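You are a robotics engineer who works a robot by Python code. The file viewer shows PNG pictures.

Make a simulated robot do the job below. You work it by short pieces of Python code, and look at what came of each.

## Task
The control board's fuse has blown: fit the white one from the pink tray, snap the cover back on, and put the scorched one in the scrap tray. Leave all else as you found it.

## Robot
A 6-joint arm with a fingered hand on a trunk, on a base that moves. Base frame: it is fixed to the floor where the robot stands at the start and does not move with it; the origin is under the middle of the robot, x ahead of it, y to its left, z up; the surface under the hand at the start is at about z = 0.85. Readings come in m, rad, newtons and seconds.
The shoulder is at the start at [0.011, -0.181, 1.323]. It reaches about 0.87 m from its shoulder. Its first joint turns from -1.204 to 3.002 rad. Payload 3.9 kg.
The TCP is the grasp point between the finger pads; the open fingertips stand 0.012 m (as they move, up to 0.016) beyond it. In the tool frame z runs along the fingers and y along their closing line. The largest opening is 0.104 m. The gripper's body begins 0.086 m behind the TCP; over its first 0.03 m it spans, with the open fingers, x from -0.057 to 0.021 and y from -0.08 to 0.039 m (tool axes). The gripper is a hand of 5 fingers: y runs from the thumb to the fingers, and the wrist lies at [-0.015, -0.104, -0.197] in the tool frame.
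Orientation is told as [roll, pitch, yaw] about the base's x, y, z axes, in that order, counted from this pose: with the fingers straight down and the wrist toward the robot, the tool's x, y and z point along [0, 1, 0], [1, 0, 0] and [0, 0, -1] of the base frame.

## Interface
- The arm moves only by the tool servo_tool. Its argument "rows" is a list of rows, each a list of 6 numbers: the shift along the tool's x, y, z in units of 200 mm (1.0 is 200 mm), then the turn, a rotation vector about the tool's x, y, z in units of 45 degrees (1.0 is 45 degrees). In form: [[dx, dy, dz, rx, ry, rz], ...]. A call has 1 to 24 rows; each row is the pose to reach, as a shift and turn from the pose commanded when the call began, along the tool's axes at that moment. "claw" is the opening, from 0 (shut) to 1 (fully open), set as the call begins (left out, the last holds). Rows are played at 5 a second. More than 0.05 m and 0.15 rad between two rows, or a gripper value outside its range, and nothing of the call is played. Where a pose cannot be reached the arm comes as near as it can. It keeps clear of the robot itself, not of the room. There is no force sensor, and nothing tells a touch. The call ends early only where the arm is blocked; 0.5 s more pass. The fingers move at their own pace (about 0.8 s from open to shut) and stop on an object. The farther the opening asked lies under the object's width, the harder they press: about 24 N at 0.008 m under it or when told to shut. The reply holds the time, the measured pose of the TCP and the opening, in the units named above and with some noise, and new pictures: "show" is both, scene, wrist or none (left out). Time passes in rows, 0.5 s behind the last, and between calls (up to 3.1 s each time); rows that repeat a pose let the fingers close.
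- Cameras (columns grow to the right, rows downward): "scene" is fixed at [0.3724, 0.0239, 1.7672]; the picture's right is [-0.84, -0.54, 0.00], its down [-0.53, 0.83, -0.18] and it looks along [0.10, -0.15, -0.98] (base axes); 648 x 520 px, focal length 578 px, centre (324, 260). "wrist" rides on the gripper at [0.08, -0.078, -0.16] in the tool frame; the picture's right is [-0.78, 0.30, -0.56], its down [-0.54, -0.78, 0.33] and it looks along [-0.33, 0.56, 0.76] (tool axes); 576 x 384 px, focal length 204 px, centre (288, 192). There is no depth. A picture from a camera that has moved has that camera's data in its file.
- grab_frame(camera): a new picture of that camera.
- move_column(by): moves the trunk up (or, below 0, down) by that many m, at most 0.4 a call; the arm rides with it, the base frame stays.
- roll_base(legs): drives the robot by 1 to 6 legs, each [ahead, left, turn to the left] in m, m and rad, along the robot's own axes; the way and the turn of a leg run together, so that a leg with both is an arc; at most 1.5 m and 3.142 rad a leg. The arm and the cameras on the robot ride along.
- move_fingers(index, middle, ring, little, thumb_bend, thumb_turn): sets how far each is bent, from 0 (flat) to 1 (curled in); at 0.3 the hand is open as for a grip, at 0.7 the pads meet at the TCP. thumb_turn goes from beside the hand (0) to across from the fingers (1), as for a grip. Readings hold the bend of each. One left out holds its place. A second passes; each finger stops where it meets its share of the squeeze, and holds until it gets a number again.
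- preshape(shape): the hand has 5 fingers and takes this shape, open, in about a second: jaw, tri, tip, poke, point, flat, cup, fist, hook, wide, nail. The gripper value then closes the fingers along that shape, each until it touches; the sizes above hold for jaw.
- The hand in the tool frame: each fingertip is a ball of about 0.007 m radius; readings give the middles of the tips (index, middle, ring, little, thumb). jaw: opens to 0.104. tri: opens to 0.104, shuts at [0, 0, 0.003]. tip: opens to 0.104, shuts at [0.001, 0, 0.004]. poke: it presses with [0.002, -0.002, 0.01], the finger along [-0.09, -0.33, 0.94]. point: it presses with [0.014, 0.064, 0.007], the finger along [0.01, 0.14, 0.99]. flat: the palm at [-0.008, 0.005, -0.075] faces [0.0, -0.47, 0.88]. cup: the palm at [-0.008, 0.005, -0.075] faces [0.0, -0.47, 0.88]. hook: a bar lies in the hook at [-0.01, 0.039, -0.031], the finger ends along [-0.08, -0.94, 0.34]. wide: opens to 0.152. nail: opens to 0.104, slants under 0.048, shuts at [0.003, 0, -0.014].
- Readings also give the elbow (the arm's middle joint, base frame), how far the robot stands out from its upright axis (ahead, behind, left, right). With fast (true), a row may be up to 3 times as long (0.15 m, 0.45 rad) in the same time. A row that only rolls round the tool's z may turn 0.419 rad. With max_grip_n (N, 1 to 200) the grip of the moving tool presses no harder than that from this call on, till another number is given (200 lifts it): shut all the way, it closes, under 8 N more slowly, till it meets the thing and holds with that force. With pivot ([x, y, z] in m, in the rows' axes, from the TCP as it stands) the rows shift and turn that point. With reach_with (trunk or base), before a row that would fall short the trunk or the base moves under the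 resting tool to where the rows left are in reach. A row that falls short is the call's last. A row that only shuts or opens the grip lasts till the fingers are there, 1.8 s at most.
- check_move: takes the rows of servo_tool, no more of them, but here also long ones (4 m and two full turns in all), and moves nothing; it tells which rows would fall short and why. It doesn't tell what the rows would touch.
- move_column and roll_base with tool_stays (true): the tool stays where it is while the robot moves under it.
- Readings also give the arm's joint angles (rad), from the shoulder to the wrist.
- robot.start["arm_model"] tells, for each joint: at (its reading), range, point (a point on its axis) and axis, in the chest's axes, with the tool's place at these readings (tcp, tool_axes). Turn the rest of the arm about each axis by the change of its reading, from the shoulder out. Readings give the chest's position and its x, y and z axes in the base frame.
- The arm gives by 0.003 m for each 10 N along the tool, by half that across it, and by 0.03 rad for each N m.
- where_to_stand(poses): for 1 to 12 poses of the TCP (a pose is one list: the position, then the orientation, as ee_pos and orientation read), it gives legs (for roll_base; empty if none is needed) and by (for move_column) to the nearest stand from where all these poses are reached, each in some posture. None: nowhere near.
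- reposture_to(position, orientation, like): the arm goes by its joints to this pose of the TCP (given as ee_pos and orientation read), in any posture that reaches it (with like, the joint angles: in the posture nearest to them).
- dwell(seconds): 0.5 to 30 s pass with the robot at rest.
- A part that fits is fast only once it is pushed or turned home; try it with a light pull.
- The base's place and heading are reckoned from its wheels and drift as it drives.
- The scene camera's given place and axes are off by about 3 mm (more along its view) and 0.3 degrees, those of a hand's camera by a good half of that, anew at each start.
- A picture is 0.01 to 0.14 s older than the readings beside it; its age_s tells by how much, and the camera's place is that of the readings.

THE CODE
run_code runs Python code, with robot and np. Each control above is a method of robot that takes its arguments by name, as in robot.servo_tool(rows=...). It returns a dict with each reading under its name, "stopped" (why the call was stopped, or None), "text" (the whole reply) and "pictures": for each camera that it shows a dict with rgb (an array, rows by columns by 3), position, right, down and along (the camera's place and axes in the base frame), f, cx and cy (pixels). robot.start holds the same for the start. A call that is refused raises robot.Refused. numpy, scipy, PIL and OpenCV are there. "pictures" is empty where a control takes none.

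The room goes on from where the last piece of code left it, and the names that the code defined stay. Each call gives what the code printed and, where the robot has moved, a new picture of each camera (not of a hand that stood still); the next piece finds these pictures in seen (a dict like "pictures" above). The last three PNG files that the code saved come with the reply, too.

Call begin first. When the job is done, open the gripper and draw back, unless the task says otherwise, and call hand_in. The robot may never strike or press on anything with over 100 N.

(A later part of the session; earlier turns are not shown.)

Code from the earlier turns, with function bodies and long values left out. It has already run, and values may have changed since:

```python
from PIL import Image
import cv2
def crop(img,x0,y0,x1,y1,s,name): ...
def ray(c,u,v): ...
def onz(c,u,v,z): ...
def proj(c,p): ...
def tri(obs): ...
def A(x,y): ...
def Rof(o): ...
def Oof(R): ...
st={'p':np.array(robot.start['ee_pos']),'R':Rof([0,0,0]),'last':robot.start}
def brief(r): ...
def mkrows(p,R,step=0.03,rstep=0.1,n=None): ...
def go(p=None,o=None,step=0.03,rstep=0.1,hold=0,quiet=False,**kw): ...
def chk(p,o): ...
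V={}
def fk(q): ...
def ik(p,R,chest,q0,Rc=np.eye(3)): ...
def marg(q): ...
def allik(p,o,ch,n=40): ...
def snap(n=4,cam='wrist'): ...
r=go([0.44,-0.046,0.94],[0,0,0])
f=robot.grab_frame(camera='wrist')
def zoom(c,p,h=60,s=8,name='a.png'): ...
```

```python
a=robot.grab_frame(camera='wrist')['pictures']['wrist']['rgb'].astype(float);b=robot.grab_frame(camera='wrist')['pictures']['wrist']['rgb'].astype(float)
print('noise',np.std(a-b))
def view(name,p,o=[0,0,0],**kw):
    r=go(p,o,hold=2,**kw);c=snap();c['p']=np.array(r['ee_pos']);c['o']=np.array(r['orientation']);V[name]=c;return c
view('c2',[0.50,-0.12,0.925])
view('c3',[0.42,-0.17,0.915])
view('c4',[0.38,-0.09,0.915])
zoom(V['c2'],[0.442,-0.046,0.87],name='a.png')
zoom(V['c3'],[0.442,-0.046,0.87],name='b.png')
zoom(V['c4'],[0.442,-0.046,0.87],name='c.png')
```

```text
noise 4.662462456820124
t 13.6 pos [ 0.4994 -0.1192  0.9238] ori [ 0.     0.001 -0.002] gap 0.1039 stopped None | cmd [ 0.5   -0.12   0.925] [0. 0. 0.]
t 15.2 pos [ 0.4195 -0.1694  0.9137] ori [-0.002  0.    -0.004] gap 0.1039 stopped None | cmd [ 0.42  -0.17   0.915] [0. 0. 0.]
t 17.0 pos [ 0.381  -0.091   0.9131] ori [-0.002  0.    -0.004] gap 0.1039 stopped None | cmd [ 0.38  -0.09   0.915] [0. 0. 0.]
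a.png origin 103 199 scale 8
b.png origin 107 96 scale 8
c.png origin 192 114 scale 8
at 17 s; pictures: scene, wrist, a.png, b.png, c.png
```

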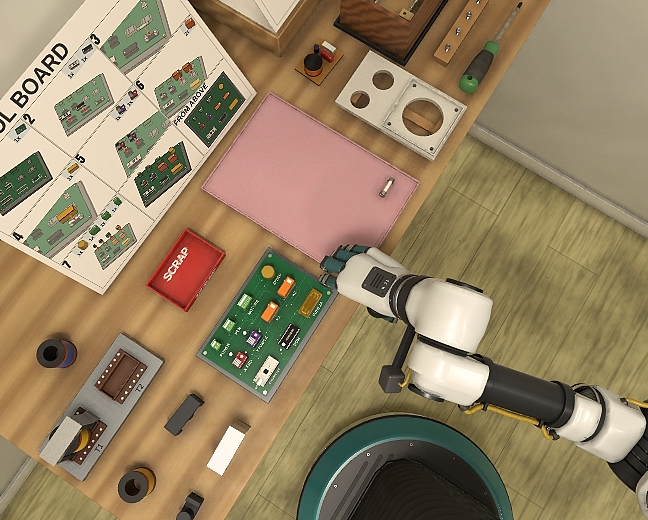

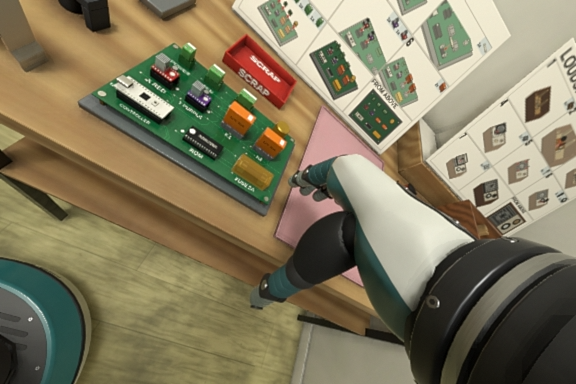

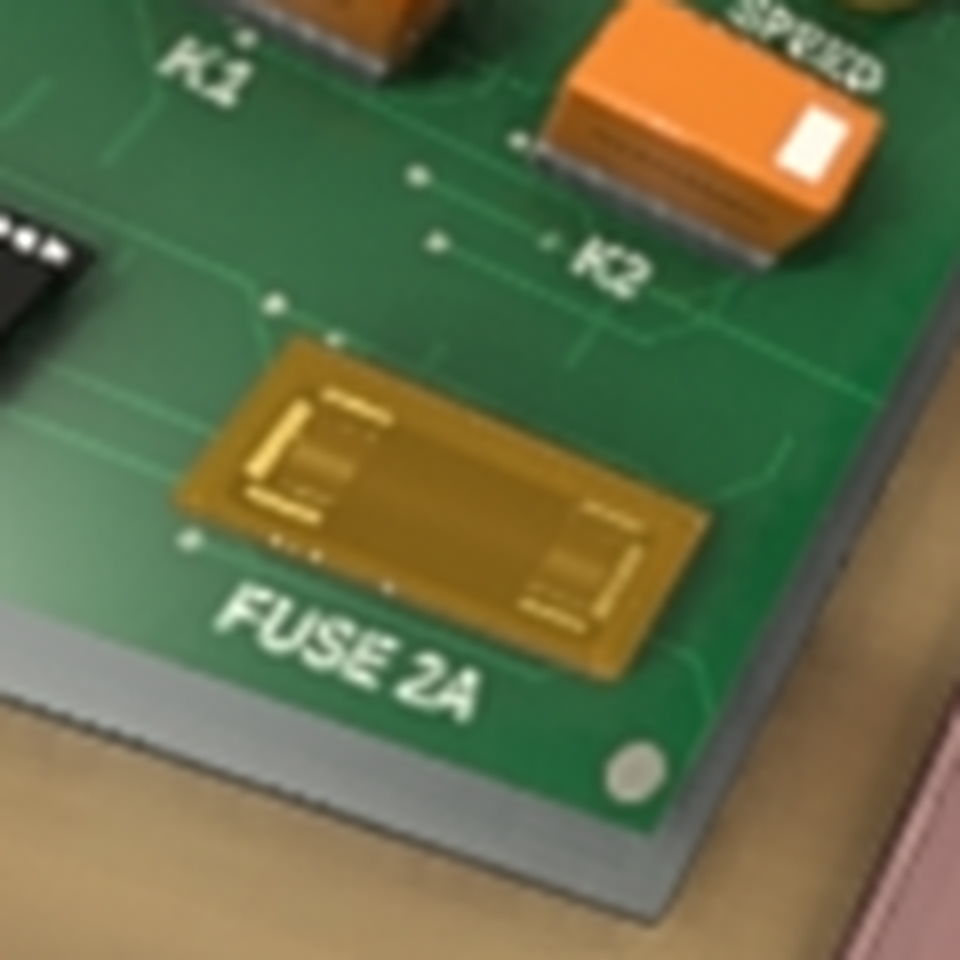

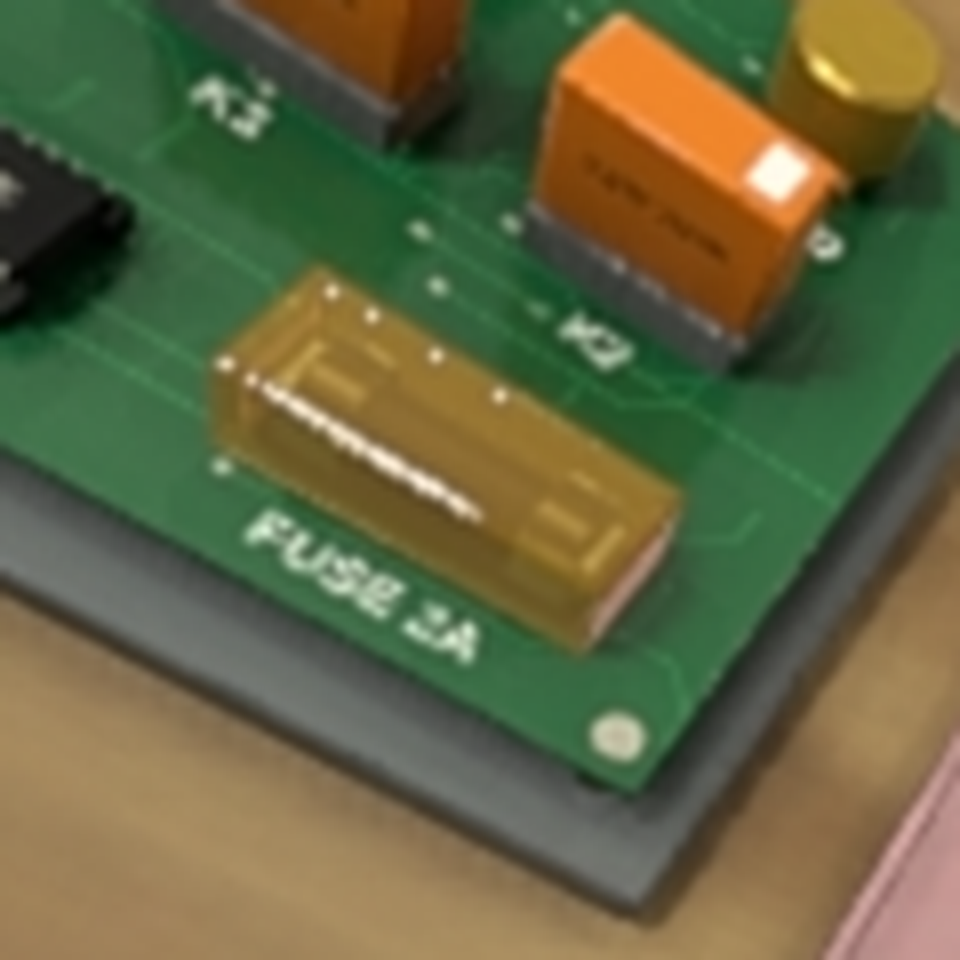

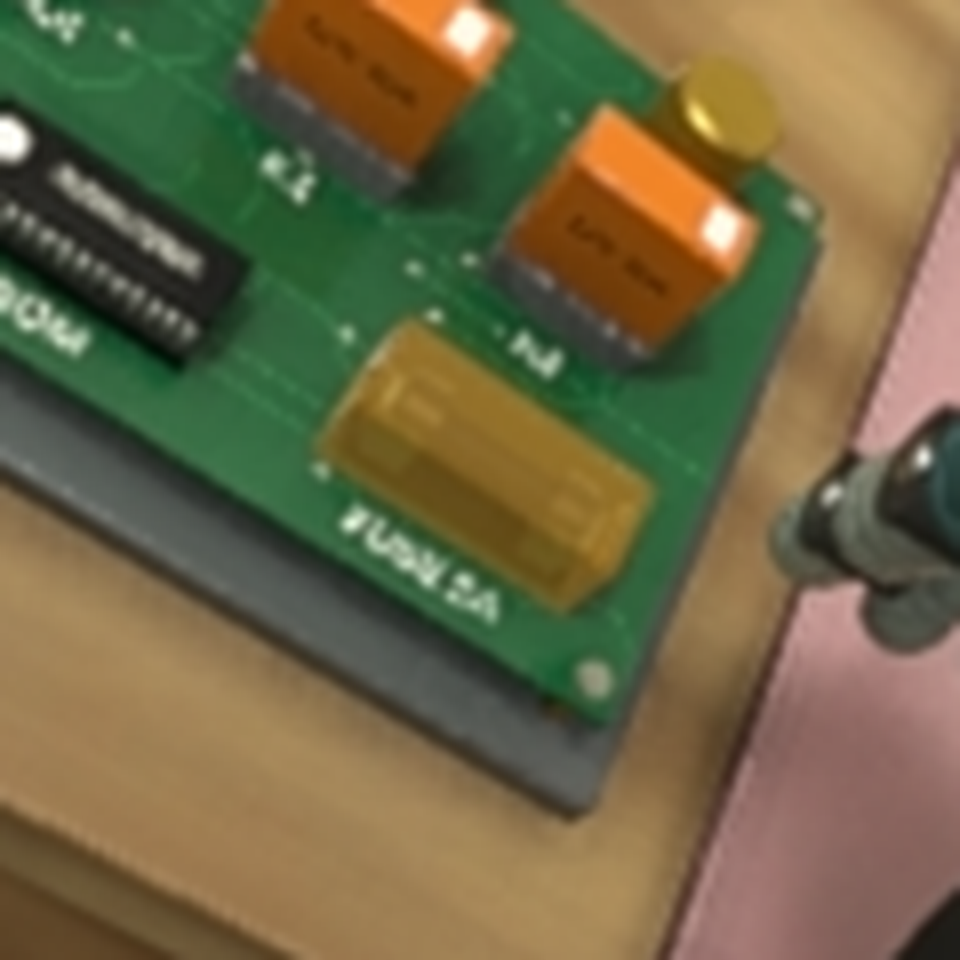

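```python
org={'c1':(192,179),'c2':(103,199),'c3':(107,96),'c4':(192,114)}
F={'screw':{'c1':(606,686),'c2':(635,772),'c3':(617,737),'c4':(593,679)},
'A':{'c1':(427,260),'c2':(417,175),'c3':(419,230),'c4':(414,268)},
'B':{'c1':(443,309),'c2':(436,242),'c3':(437,286),'c4':(433,315)},
'C':{'c1':(356,349),'c2':(274,303),'c4':(345,333)},
'D':{'c1':(332,510),'c2':(190,540),'c3':(221,466),'c4':(321,469)},
'K2':{'c1':(731,234),'c2':(813,143),'c3':(778,171),'c4':(719,230)},
'tFL':{'c1':(418,362),'c2':(298,333),'c3':(317,263),'c4':(410,318)},
'tFR':{'c1':(668,500),'c2':(712,514),'c3':(685,495),'c4':(657,490)},
'tNR':{'c1':(630,607),'c2':(612,686),'c4':(610,565)},
'bNR':{'c1':(575,620),'c3':(582,655),'c4':(563,612)},
'bNL':{'c1':(326,488),'c3':(214,445),'c4':(314,450)},
'base':{'c2':(657,922),'c3':(638,905),'c4':(575,812)},
}
def obs(n): return [(V[k],org[k][0]+x/8,org[k][1]+y/8) for k,(x,y) in F[n].items()]
for n in F:
    p,res=tri(obs(n));print(n,p,np.round(np.array(res).ravel(),1))
for k in ['c2','c3','c4']:
    c=V[k];R=Rof(c['o']);print(k,R.T@(c['position']-c['p']),R.T@c['right'],R.T@c['along'])
```

```text
screw [ 0.4227 -0.0745  0.872 ] [-0.5  0.4  0.1 -0.6  0.  -1.1  0.5  0.9]
A [ 0.4675 -0.0219  0.871 ] [-0.6  0.5  0.2 -0.7 -0.  -1.2  0.4  0.9]
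B [ 0.462  -0.0277  0.8711] [-0.4  0.5  0.3 -0.6 -0.1 -1.1  0.2  0.8]
C [ 0.4495 -0.0182  0.8726] [-0.1  0.3 -0.5 -0.8  0.5  0.3]
D [ 0.4276 -0.0256  0.8713] [-0.3  0.4  0.1 -0.8 -0.2 -1.2  0.3  1.1]
K2 [ 0.4809 -0.0537  0.9037] [-0.6  0.6  0.2 -0.8 -0.1 -0.9  0.4  0.7]
tFL [ 0.4461 -0.0234  0.8877] [-0.2  0.6  0.2 -0.8 -0.  -0.9  0.1  0.7]
tFR [ 0.446  -0.066   0.8883] [-0.6  0.6  0.2 -0.4  0.2 -1.1  0.2  0.6]
tNR [ 0.4285 -0.0642  0.8921] [-0.5  0.4 -1.1 -1.3  1.3  0.6]
bNR [ 0.4298 -0.066   0.8715] [-0.5  0.   0.2 -1.2  0.4  0.9]
bNL [ 0.4304 -0.0234  0.87  ] [-0.5  0.2  0.4 -1.5  0.2  1.1]
base [ 0.4107 -0.0866  0.8556] [-0.5 -1.3 -0.7 -0.5  0.9  1.2]
c2 [ 0.0796 -0.0787 -0.159 ] [-0.7766  0.2939 -0.5573] [-0.3351  0.5564  0.7603]
c3 [ 0.0805 -0.0786 -0.1577] [-0.7774  0.2948 -0.5555] [-0.3339  0.555   0.7619]
c4 [ 0.0826 -0.078  -0.1595] [-0.7764  0.2949 -0.5569] [-0.3342  0.5566  0.7606]
at 17 s; pictures: none, as the robot has not moved
```

```python
r=go([0.44,-0.09,1.03],[0,0,0])
print(chk([0.45,0.0,1.22],[np.pi/2,0,0]))
q=np.array(r['joint angles']);ch=np.array(r['chest position'])
for s in np.linspace(0,1,6):
    q,e=ik(np.array([0.44,-0.09,1.03])*(1-s)+s*np.array([0.45,0.0,1.22]),Rof([s*np.pi/2,0,0]),ch,q);print(q,round(e,4),marg(q))
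```

```text
t 19.2 pos [ 0.4406 -0.0893  1.0295] ori [-0.002  0.    -0.004] gap 0.1039 stopped None | cmd [ 0.44 -0.09  1.03] [0. 0. 0.]
every row is in reach
fingertips at the last pose, as now bent (base frame): [[0.507, 0.003, 1.225], [0.508, 0.004, 1.208], [0.508, 0.0, 1.191], [0.506, -0.019, 1.176], [0.39, 0.002, 1.219]]
[ 0.2172  0.5917  0.      2.0655  0.5352 -1.5634  0.2702] 0.0 0.4437059959374041
[ 0.1972  0.8744  0.      2.0626  1.0006 -1.3512  0.5272] 0.0 0.45066991676882706
[ 0.166   1.0796  0.      2.0089  1.4073 -1.0816  0.612 ] 0.0 0.5043438192445335
[ 0.1525  1.1784  0.      1.9369  1.7962 -0.8927  0.5677] 0.0 0.5763555389661161
[ 0.1568  1.1883  0.      1.87    2.1518 -0.7921  0.4817] 0.0 0.6432563429898361
[ 0.1639  1.1403  0.      1.8312  2.4522 -0.7218  0.4101] 0.0 0.4101457634204677
at 19 s; pictures: scene, wrist
```

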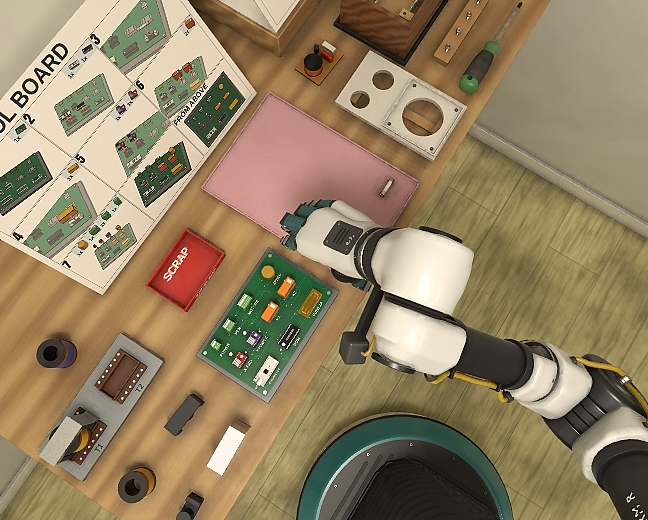

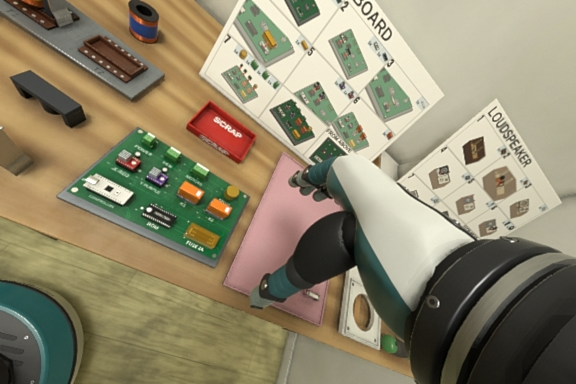

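```python
r=go([0.42,0.0,1.25],[np.pi/2,0,0],hold=1)
def rectify(c,origin,ex,ey,xr,yr,s):
    # s px per m; image x along ex, image y along ey
    X,Y=np.meshgrid(np.arange(xr[0],xr[1],1/s)+.5/s,np.arange(yr[0],yr[1],1/s)+.5/s)
    Pw=np.array(origin)+X[...,None]*np.array(ex)+Y[...,None]*np.array(ey)-c['position']
    w=Pw@c['along'];u=c['cx']+c['f']*(Pw@c['right'])/w;v=c['cy']+c['f']*(Pw@c['down'])/w
    return cv2.remap(c['rgb'],(u-.5).astype(np.float32),(v-.5).astype(np.float32),cv2.INTER_CUBIC)
def grid(im,xr,yr,s,step=0.01,col=(0,255,255),al=0.3):
    ov=im.copy()
    for x in np.arange(np.ceil(xr[0]/step),xr[1]/step)*step:
        X=int(round((x-xr[0])*s));cv2.line(ov,(X,0),(X,im.shape[0]),col,1)
    for y in np.arange(np.ceil(yr[0]/step),yr[1]/step)*step:
        Y=int(round((y-yr[0])*s));cv2.line(ov,(0,Y),(im.shape[1],Y),col,1)
    im=cv2.addWeighted(ov,al,im,1-al,0)
    for x in np.arange(np.ceil(xr[0]/step),xr[1]/step)*step:
        cv2.putText(im,'%d'%round(x*1000),(int((x-xr[0])*s)+1,10),0,0.33,(255,255,0),1)
    for y in np.arange(np.ceil(yr[0]/step),yr[1]/step)*step:
        cv2.putText(im,'%d'%round(y*1000),(0,int((y-yr[0])*s)-1),0,0.33,(255,255,0),1)
    return im
ims=[];ws=[];HS={}
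for sh in ['tri','tip','nail']:
    robot.preshape(shape=sh)
    row=[]
    for cl in [0.3,0.06]:
        r=go(hold=4,claw=cl,quiet=True);print(sh,cl,r['finger_gap'],r['bend'],r['fingertips'])
        c=snap(cam='scene');R=Rof(r['orientation']);w=snap();HS[sh,cl]=(c,w,r)
        im=rectify(c,np.array(r['ee_pos'])+R[:,0]*0.003,R[:,1],R[:,2],(-0.06,0.06),(-0.09,0.03),3500)
        row.append(grid(im,(-0.06,0.06),(-0.09,0.03),3500))
        ws.append(cv2.resize(w['rgb'][160:290,230:360],None,fx=3.2,fy=3.2,interpolation=cv2.INTER_CUBIC))
    ims.append(np.vstack(row))
Image.fromarray(np.hstack(ims)).save('a.png')
Image.fromarray(np.hstack([np.vstack(ws[i:i+2]) for i in (0,2,4)])).save('b.png')
```

```text
t 22.9 pos [ 0.4203 -0.003   1.242 ] ori [ 1.526 -0.001  0.001] gap 0.1039 stopped None | cmd [0.42 0.   1.25] [1.5708 0.     0.    ]
tri 0.3 0.0302 [0.58, 0.58, 0.95, 0.96, 0.58, 1.0] [[0.0091, 0.0218, 0.0043], [-0.0082, 0.0214, 0.0034], [-0.0258, -0.0068, -0.0551], [-0.0364, -0.0082, -0.0621], [0.0001, -0.0244, 0.003]]
tri 0.06 0.0073 [0.68, 0.69, 0.95, 0.96, 0.68, 1.0] [[0.0085, 0.0091, 0.0027], [-0.0095, 0.0097, 0.0036], [-0.0258, -0.0068, -0.0551], [-0.0367, -0.0082, -0.061], [-0.0008, -0.011, 0.0026]]
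tip 0.3 0.0296 [0.58, 0.93, 0.95, 0.96, 0.58, 1.0] [[0.0002, 0.0223, 0.0039], [-0.0092, -0.0033, -0.0473], [-0.0258, -0.0068, -0.0551], [-0.0362, -0.0082, -0.0623], [-0.0001, -0.0238, 0.0031]]
tip 0.06 0.0034 [0.66, 0.93, 0.95, 0.96, 0.69, 1.0] [[0.0002, 0.0102, 0.0039], [-0.0082, -0.0032, -0.0472], [-0.0258, -0.0068, -0.0551], [-0.0362, -0.0082, -0.0623], [-0.0008, -0.0111, 0.0032]]
nail 0.3 0.031 [0.7, 0.93, 0.95, 0.96, 0.5, 1.0] [[0.0021, 0.0231, -0.0137], [-0.0088, -0.0041, -0.0461], [-0.0258, -0.0068, -0.0551], [-0.0362, -0.0082, -0.0623], [0.0016, -0.023, -0.0157]]
nail 0.06 0.0065 [0.74, 0.93, 0.95, 0.96, 0.5, 1.0] [[0.0038, 0.0099, -0.0129], [-0.0088, -0.0041, -0.0461], [-0.0258, -0.0068, -0.0551], [-0.0362, -0.0082, -0.0623], [0.0017, -0.0113, -0.0149]]
at 39 s; pictures: scene, wrist, a.png, b.png
```

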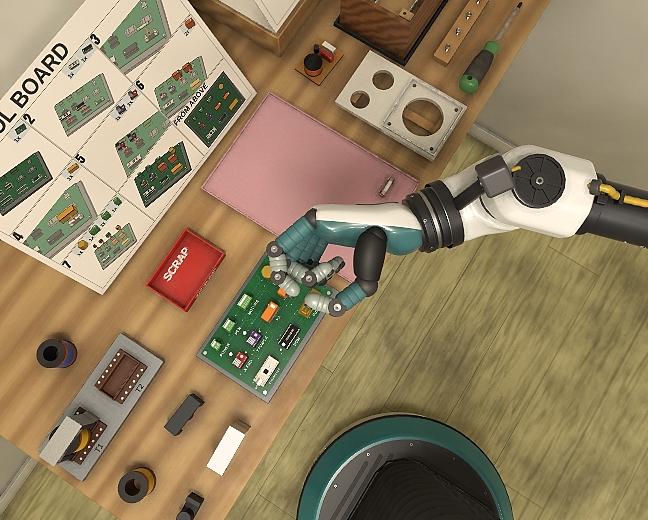

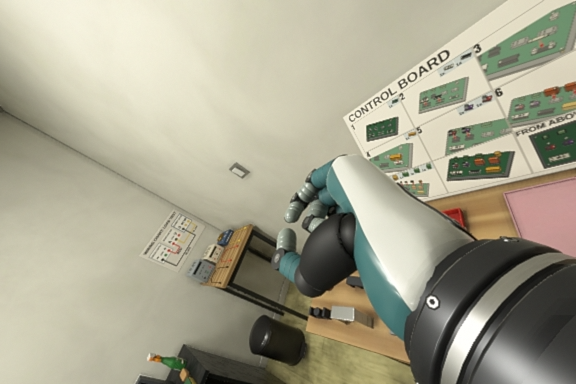

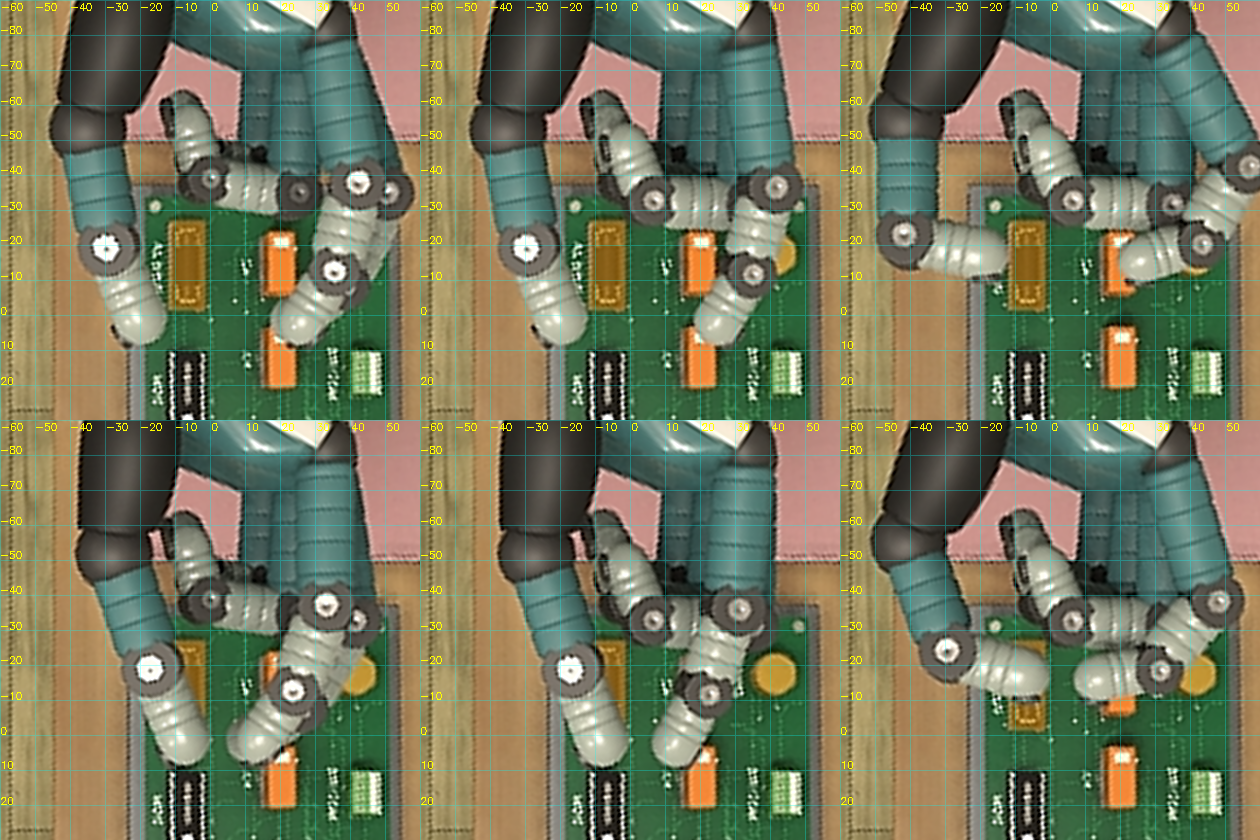

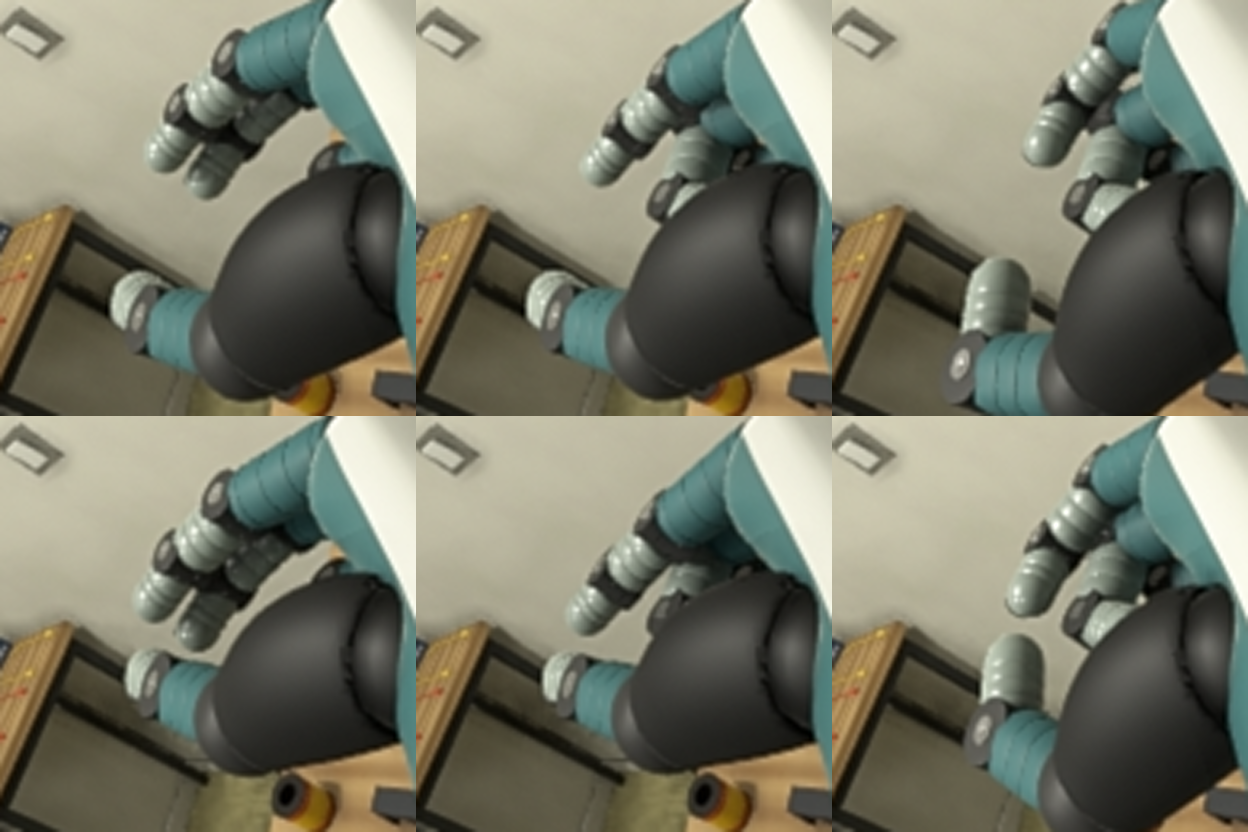

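```python
robot.preshape(shape='tip')
r=go([0.44,-0.09,1.03],[0,0,0],claw=0.22)
ch=np.array(r['chest position']);q0=np.array(r['joint angles'])
CAL=[([0.45,-0.08,0.96],[0,0,0]),([0.47,-0.06,0.95],[0,-0.3,0]),([0.45,-0.08,0.95],[0,0.25,0]),([0.46,-0.08,0.95],[0.3,0,0]),([0.46,-0.06,0.95],[-0.3,0,0]),
([0.48,-0.05,0.945],[0,0,0.5]),([0.52,-0.02,0.945],[0,0,0.9]),([0.44,-0.08,0.945],[0,0,-0.5]),([0.43,-0.06,0.945],[0,0,-0.8]),([0.5,-0.08,0.945],[0.2,-0.2,0.3]),([0.45,-0.1,0.945],[-0.2,-0.2,-0.3]),([0.44,-0.045,0.93],[0,-0.15,0])]
for p,o in CAL:
    q,e=ik(p,Rof(o),ch,q0);print(p,o,q,round(e,4),round(marg(q),2))
c=V['c2']
xr=(-0.13,0.10);yr=(-0.56,-0.40)
im=rectify(c,[0,0,0.871],[0,-1,0],[-1,0,0],xr,yr,5500)
Image.fromarray(grid(im,xr,yr,5500,al=0.15)).save('a.png')
```

```text
t 43.6 pos [ 0.4426 -0.1037  1.0269] ori [-0.045  0.002 -0.001] gap 0.024 stopped None | cmd [ 0.44 -0.09  1.03] [0. 0. 0.]
[0.45, -0.08, 0.96] [0, 0, 0] [ 0.1631  0.4411  0.      1.9306  0.3958 -1.4181  0.1544] 0.0 0.58
[0.47, -0.06, 0.95] [0, -0.3, 0] [ 0.0131  0.3659  0.      1.9561  0.2577 -1.0063  0.1614] 0.0 0.56
[0.45, -0.08, 0.95] [0, 0.25, 0] [ 0.3498  0.3533  0.      1.7394  0.3588 -1.6835  0.0603] 0.0 0.32
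[0.46, -0.08, 0.95] [0.3, 0, 0] [ 0.1487  0.6201  0.      1.8161  0.8128 -1.23    0.2534] 0.0 0.7
[0.46, -0.06, 0.95] [-0.3, 0, 0] [ 0.2171  0.1091  0.      1.8577 -0.1384 -1.4185 -0.1128] 0.0 0.51
[0.48, -0.05, 0.945] [0, 0, 0.5] [ 0.3054  0.4264  0.      1.7409  0.7103 -1.4322 -0.3779] 0.0 0.57
[0.52, -0.02, 0.945] [0, 0, 0.9] [ 0.5467  0.3313  0.      1.4369  0.8232 -1.5753 -0.8337] 0.0 0.43
[0.44, -0.08, 0.945] [0, 0, -0.5] [ 0.1654  0.2215  0.      1.8927 -0.0864 -1.4923  0.5099] 0.0 0.51
[0.43, -0.06, 0.945] [0, 0, -0.8] [ 0.1969  0.0489  0.      1.8521 -0.3961 -1.573   0.7041] 0.0 0.43
[0.5, -0.08, 0.945] [0.2, -0.2, 0.3] [ 0.2403  0.5982  0.      1.6489  1.0066 -1.0974 -0.2402] 0.0 0.86
[0.45, -0.1, 0.945] [-0.2, -0.2, -0.3] [ 0.0826  0.1986  0.      1.8858 -0.2404 -1.2206  0.3088] 0.0 0.6
[0.44, -0.045, 0.93] [0, -0.15, 0] [ 0.0068  0.3143  0.      1.9928  0.2399 -1.189   0.1385] 0.0 0.52
at 44 s; pictures: scene, wrist, a.png
```

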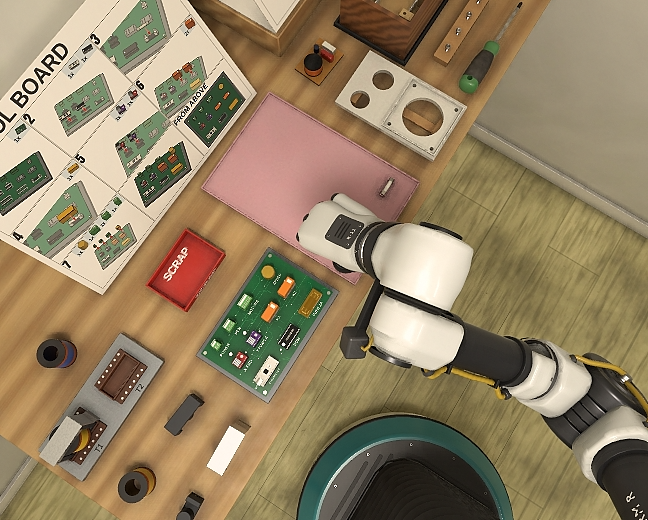

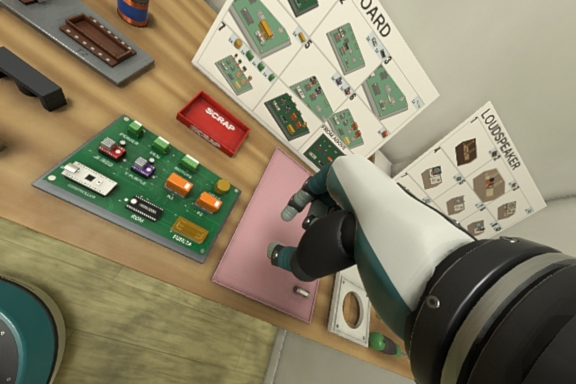

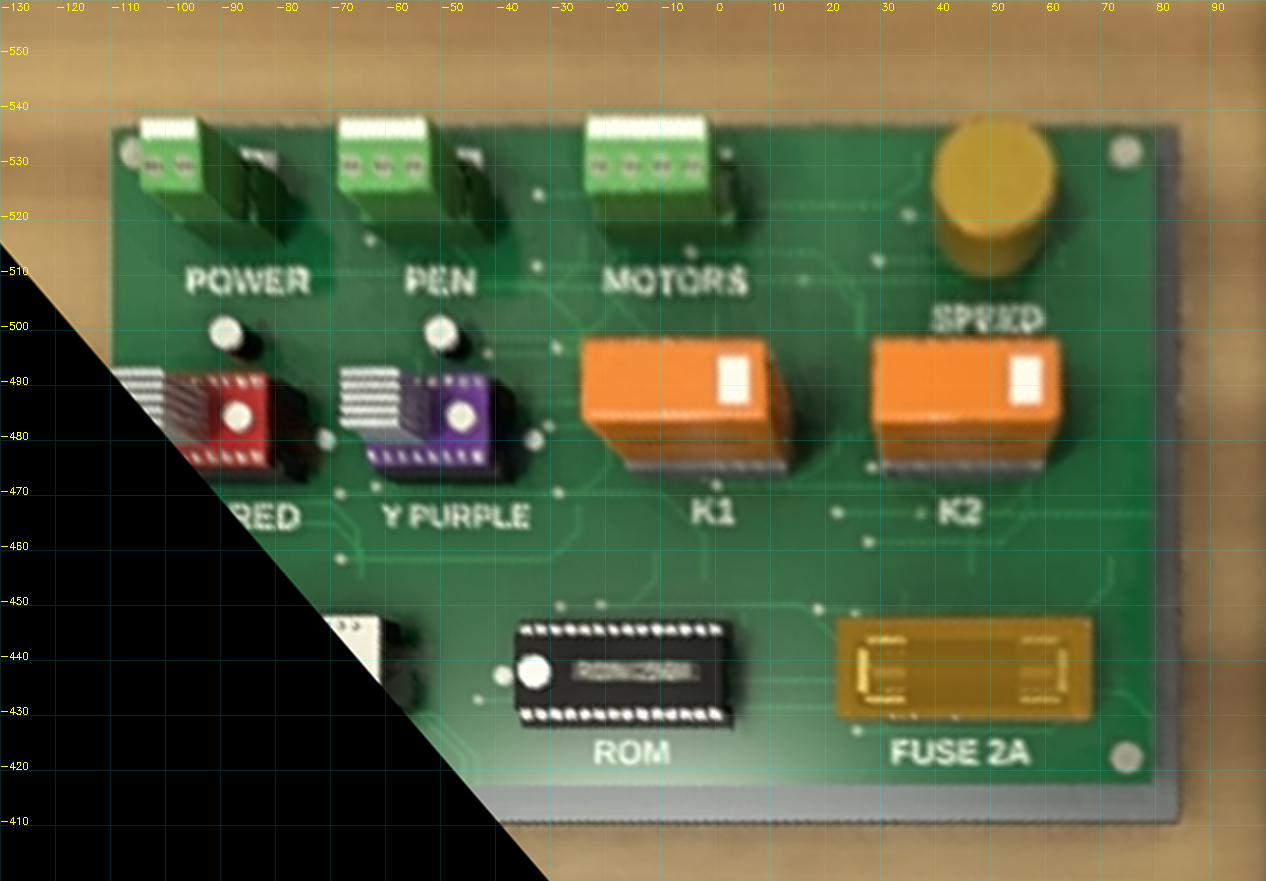

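```python
print(st['last']['text'])
def meas(n=3):
    rs=[robot.dwell(seconds=0.5) for i in range(n)]
    st['last']=rs[-1]
    return np.mean([r['ee_pos'] for r in rs],0),np.mean([r['orientation'] for r in rs],0),np.std([r['ee_pos'] for r in rs],0)
def sync(n=3):
    p,o,s=meas(n);st['p']=p;st['R']=Rof(o);print('sync',p,o,s)
sync(5)
def view(name,p,o=[0,0,0],n=3,**kw):
    r=go(p,o,hold=2,rstep=0.07,**kw);c=snap(n);c['p']=np.array(r['ee_pos']);c['o']=np.array(r['orientation']);c['tips']=np.array(r['fingertips']);V[name]=c;return c
for i,(p,o) in enumerate(CAL[:6]):
    view('k%d'%i,p,o)
```

```text
time_s: 43.6
ee_pos: [0.4426, -0.1037, 1.0269]
orientation: [-0.045, 0.002, -0.001]
finger_gap: 0.024
shape: tip
bend: [0.61, 0.93, 0.95, 0.96, 0.62, 1.0]
fingertips: [[0.0, 0.019, 0.0045], [-0.0088, -0.0041, -0.0461], [-0.0258, -0.0068, -0.0551], [-0.0362, -0.0082, -0.0623], [-0.0008, -0.0188, 0.003]]
joint angles: [0.232, 0.572, 0.0, 2.056, 0.482, -1.58, 0.227]
elbow: [0.0722, -0.1039, 1.0558]
joints allow a turn about the tool's z of: [1.571, -1.396]
trunk travel left (down, up): [-0.424, 0.033]
robot x, y, heading: [-0.029, 0.2537, -0.004]
stands out: [0.517, 0.297, 0.287, 0.436]
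chest position: [-0.0579, 0.2507, 1.3216]
chest axes: [[1.0, -0.0013, -0.0043], [0.0013, 1.0, 0.0029], [0.0043, -0.0029, 1.0]]
sync [ 0.4425 -0.1037  1.0272] [-0.0442  0.     -0.0026] [0. 0. 0.]
t 47.3 pos [ 0.4481 -0.0759  0.9592] ori [0.    0.004 0.005] gap 0.024 stopped None | cmd [ 0.45 -0.08  0.96] [0. 0. 0.]
t 48.7 pos [ 0.4681 -0.0575  0.9503] ori [ 0.002 -0.304  0.005] gap 0.024 stopped None | cmd [ 0.47 -0.06  0.95] [ 0.  -0.3  0. ]
t 51.0 pos [ 0.4495 -0.0765  0.95  ] ori [0.001 0.248 0.005] gap 0.024 stopped None | cmd [ 0.45 -0.08  0.95] [0.   0.25 0.  ]
t 52.6 pos [ 0.4576 -0.0765  0.9509] ori [0.307 0.001 0.004] gap 0.024 stopped None | cmd [ 0.46 -0.08  0.95] [0.3 0.  0. ]
t 55.0 pos [ 0.4598 -0.0572  0.9491] ori [-0.3    0.002  0.003] gap 0.024 stopped None | cmd [ 0.46 -0.06  0.95] [-0.3  0.   0. ]
t 57.3 pos [ 0.4791 -0.047   0.9455] ori [ 0.001 -0.007  0.502] gap 0.024 stopped None | cmd [ 0.48  -0.05   0.945] [0.  0.  0.5]
at 57 s; pictures: scene, wrist
```

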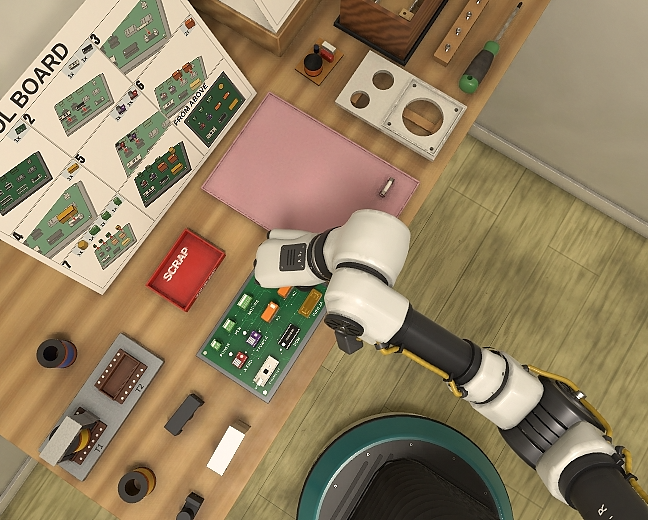

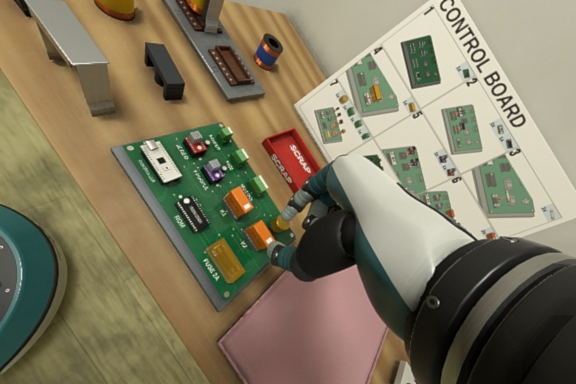

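```python
for k in ['k%d'%i for i in range(6)]:
    c=V[k];R=Rof(c['o']);print(k,R.T@(c['position']-c['p']),R.T@c['right'],R.T@c['along'])
def view(name,p,o=[0,0,0],n=3,**kw):
    r=go(p,o,hold=1,rstep=0.07,**kw);r=robot.dwell(seconds=0.5);st['last']=r
    c=snap(n);c['p']=np.array(r['ee_pos']);c['o']=np.array(r['orientation']);c['tips']=np.array(r['fingertips']);V[name]=c;return c
for i,(p,o) in enumerate(CAL):
    if i>=6:
        c=view('k%d'%i,p,o);R=Rof(c['o']);print('   ',c['p'],R.T@(c['position']-c['p']),R.T@c['right'],R.T@c['along'])
```

```text
k0 [ 0.0803 -0.0793 -0.1606] [-0.7764  0.2943 -0.5573] [-0.3344  0.5572  0.7601]
k1 [ 0.081  -0.0779 -0.1602] [-0.7772  0.2967 -0.5549] [-0.3332  0.554   0.763 ]
k2 [ 0.0808 -0.0779 -0.1595] [-0.7767  0.2956 -0.5562] [-0.3339  0.5555  0.7614]
k3 [ 0.0792 -0.077  -0.1597] [-0.7751  0.2952 -0.5587] [-0.337   0.5549  0.7607]
k4 [ 0.0805 -0.0783 -0.1591] [-0.7757  0.2958 -0.5576] [-0.3354  0.5551  0.7612]
k5 [ 0.0806 -0.0781 -0.1579] [-0.7766  0.2981 -0.555 ] [-0.3315  0.5557  0.7625]
t 59.4 pos [ 0.5205 -0.0169  0.9442] ori [ 0.003 -0.003  0.904] gap 0.024 stopped None | cmd [ 0.52  -0.02   0.945] [0.  0.  0.9]
    [ 0.52   -0.0176  0.9457] [ 0.0812 -0.0789 -0.1586] [-0.7758  0.2975 -0.5564] [-0.3332  0.5557  0.7617]
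t 64.9 pos [ 0.4374 -0.0779  0.9439] ori [ 0.001  0.001 -0.5  ] gap 0.024 stopped None | cmd [ 0.44  -0.08   0.945] [ 0.   0.  -0.5]
    [ 0.4375 -0.078   0.9439] [ 0.0802 -0.0782 -0.1608] [-0.7765  0.2963 -0.5561] [-0.3329  0.5563  0.7613]
t 66.9 pos [ 0.4289 -0.0573  0.9462] ori [ 0.006  0.001 -0.8  ] gap 0.024 stopped None | cmd [ 0.43  -0.06   0.945] [ 0.   0.  -0.8]
    [ 0.4289 -0.0576  0.9466] [ 0.0809 -0.0789 -0.1583] [-0.7772  0.2955 -0.5556] [-0.3323  0.5569  0.7612]
t 71.3 pos [ 0.4974 -0.078   0.9455] ori [ 0.207 -0.201  0.307] gap 0.024 stopped None | cmd [ 0.5   -0.08   0.945] [ 0.2 -0.2  0.3]
    [ 0.4973 -0.0779  0.9455] [ 0.0792 -0.0771 -0.1595] [-0.7758  0.295  -0.5577] [-0.3346  0.5569  0.7602]
t 74.6 pos [ 0.4479 -0.0981  0.9451] ori [-0.196 -0.198 -0.296] gap 0.024 stopped None | cmd [ 0.45  -0.1    0.945] [-0.2 -0.2 -0.3]
    [ 0.4484 -0.0981  0.9454] [ 0.0818 -0.0784 -0.1602] [-0.775   0.2938 -0.5596] [-0.3368  0.5573  0.7589]
t 76.7 pos [ 0.4391 -0.0433  0.9297] ori [ 0.002 -0.156  0.001] gap 0.024 stopped None | cmd [ 0.44  -0.045  0.93 ] [ 0.   -0.15  0.  ]
    [ 0.4393 -0.0433  0.9299] [ 0.0794 -0.0782 -0.1603] [-0.7752  0.2981 -0.557 ] [-0.3352  0.5532  0.7627]
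at 77 s; pictures: scene, wrist
```

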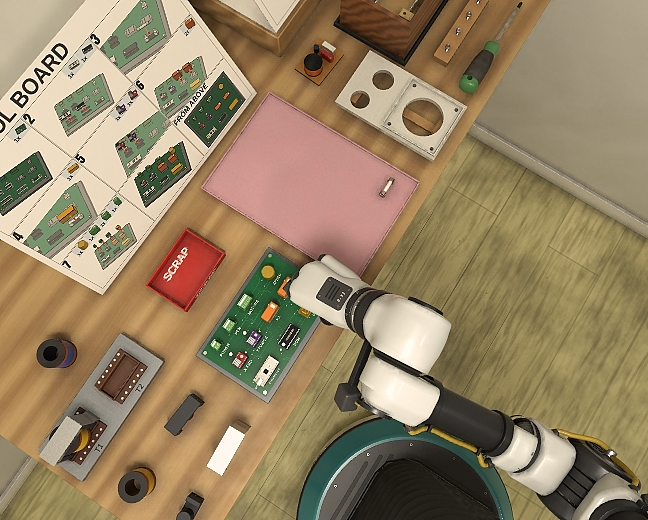

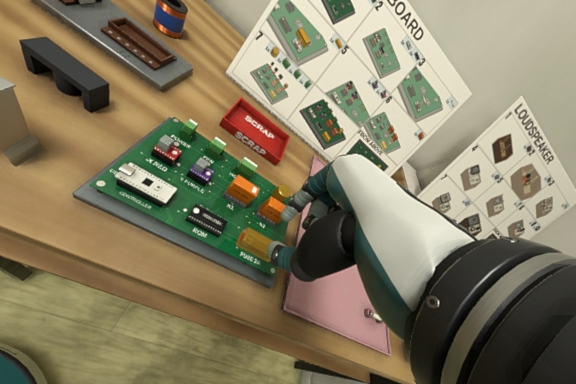

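```python
xr=(-0.13,0.10);yr=(-0.56,-0.40)
for k,n in [('k4','a.png'),('k11','b.png')]:
    im=rectify(V[k],[0,0,0.871],[0,-1,0],[-1,0,0],xr,yr,5500)
    Image.fromarray(grid(im,xr,yr,5500,al=0.15)).save(n)
```

```text
at 77 s; pictures: a.png, b.png
```

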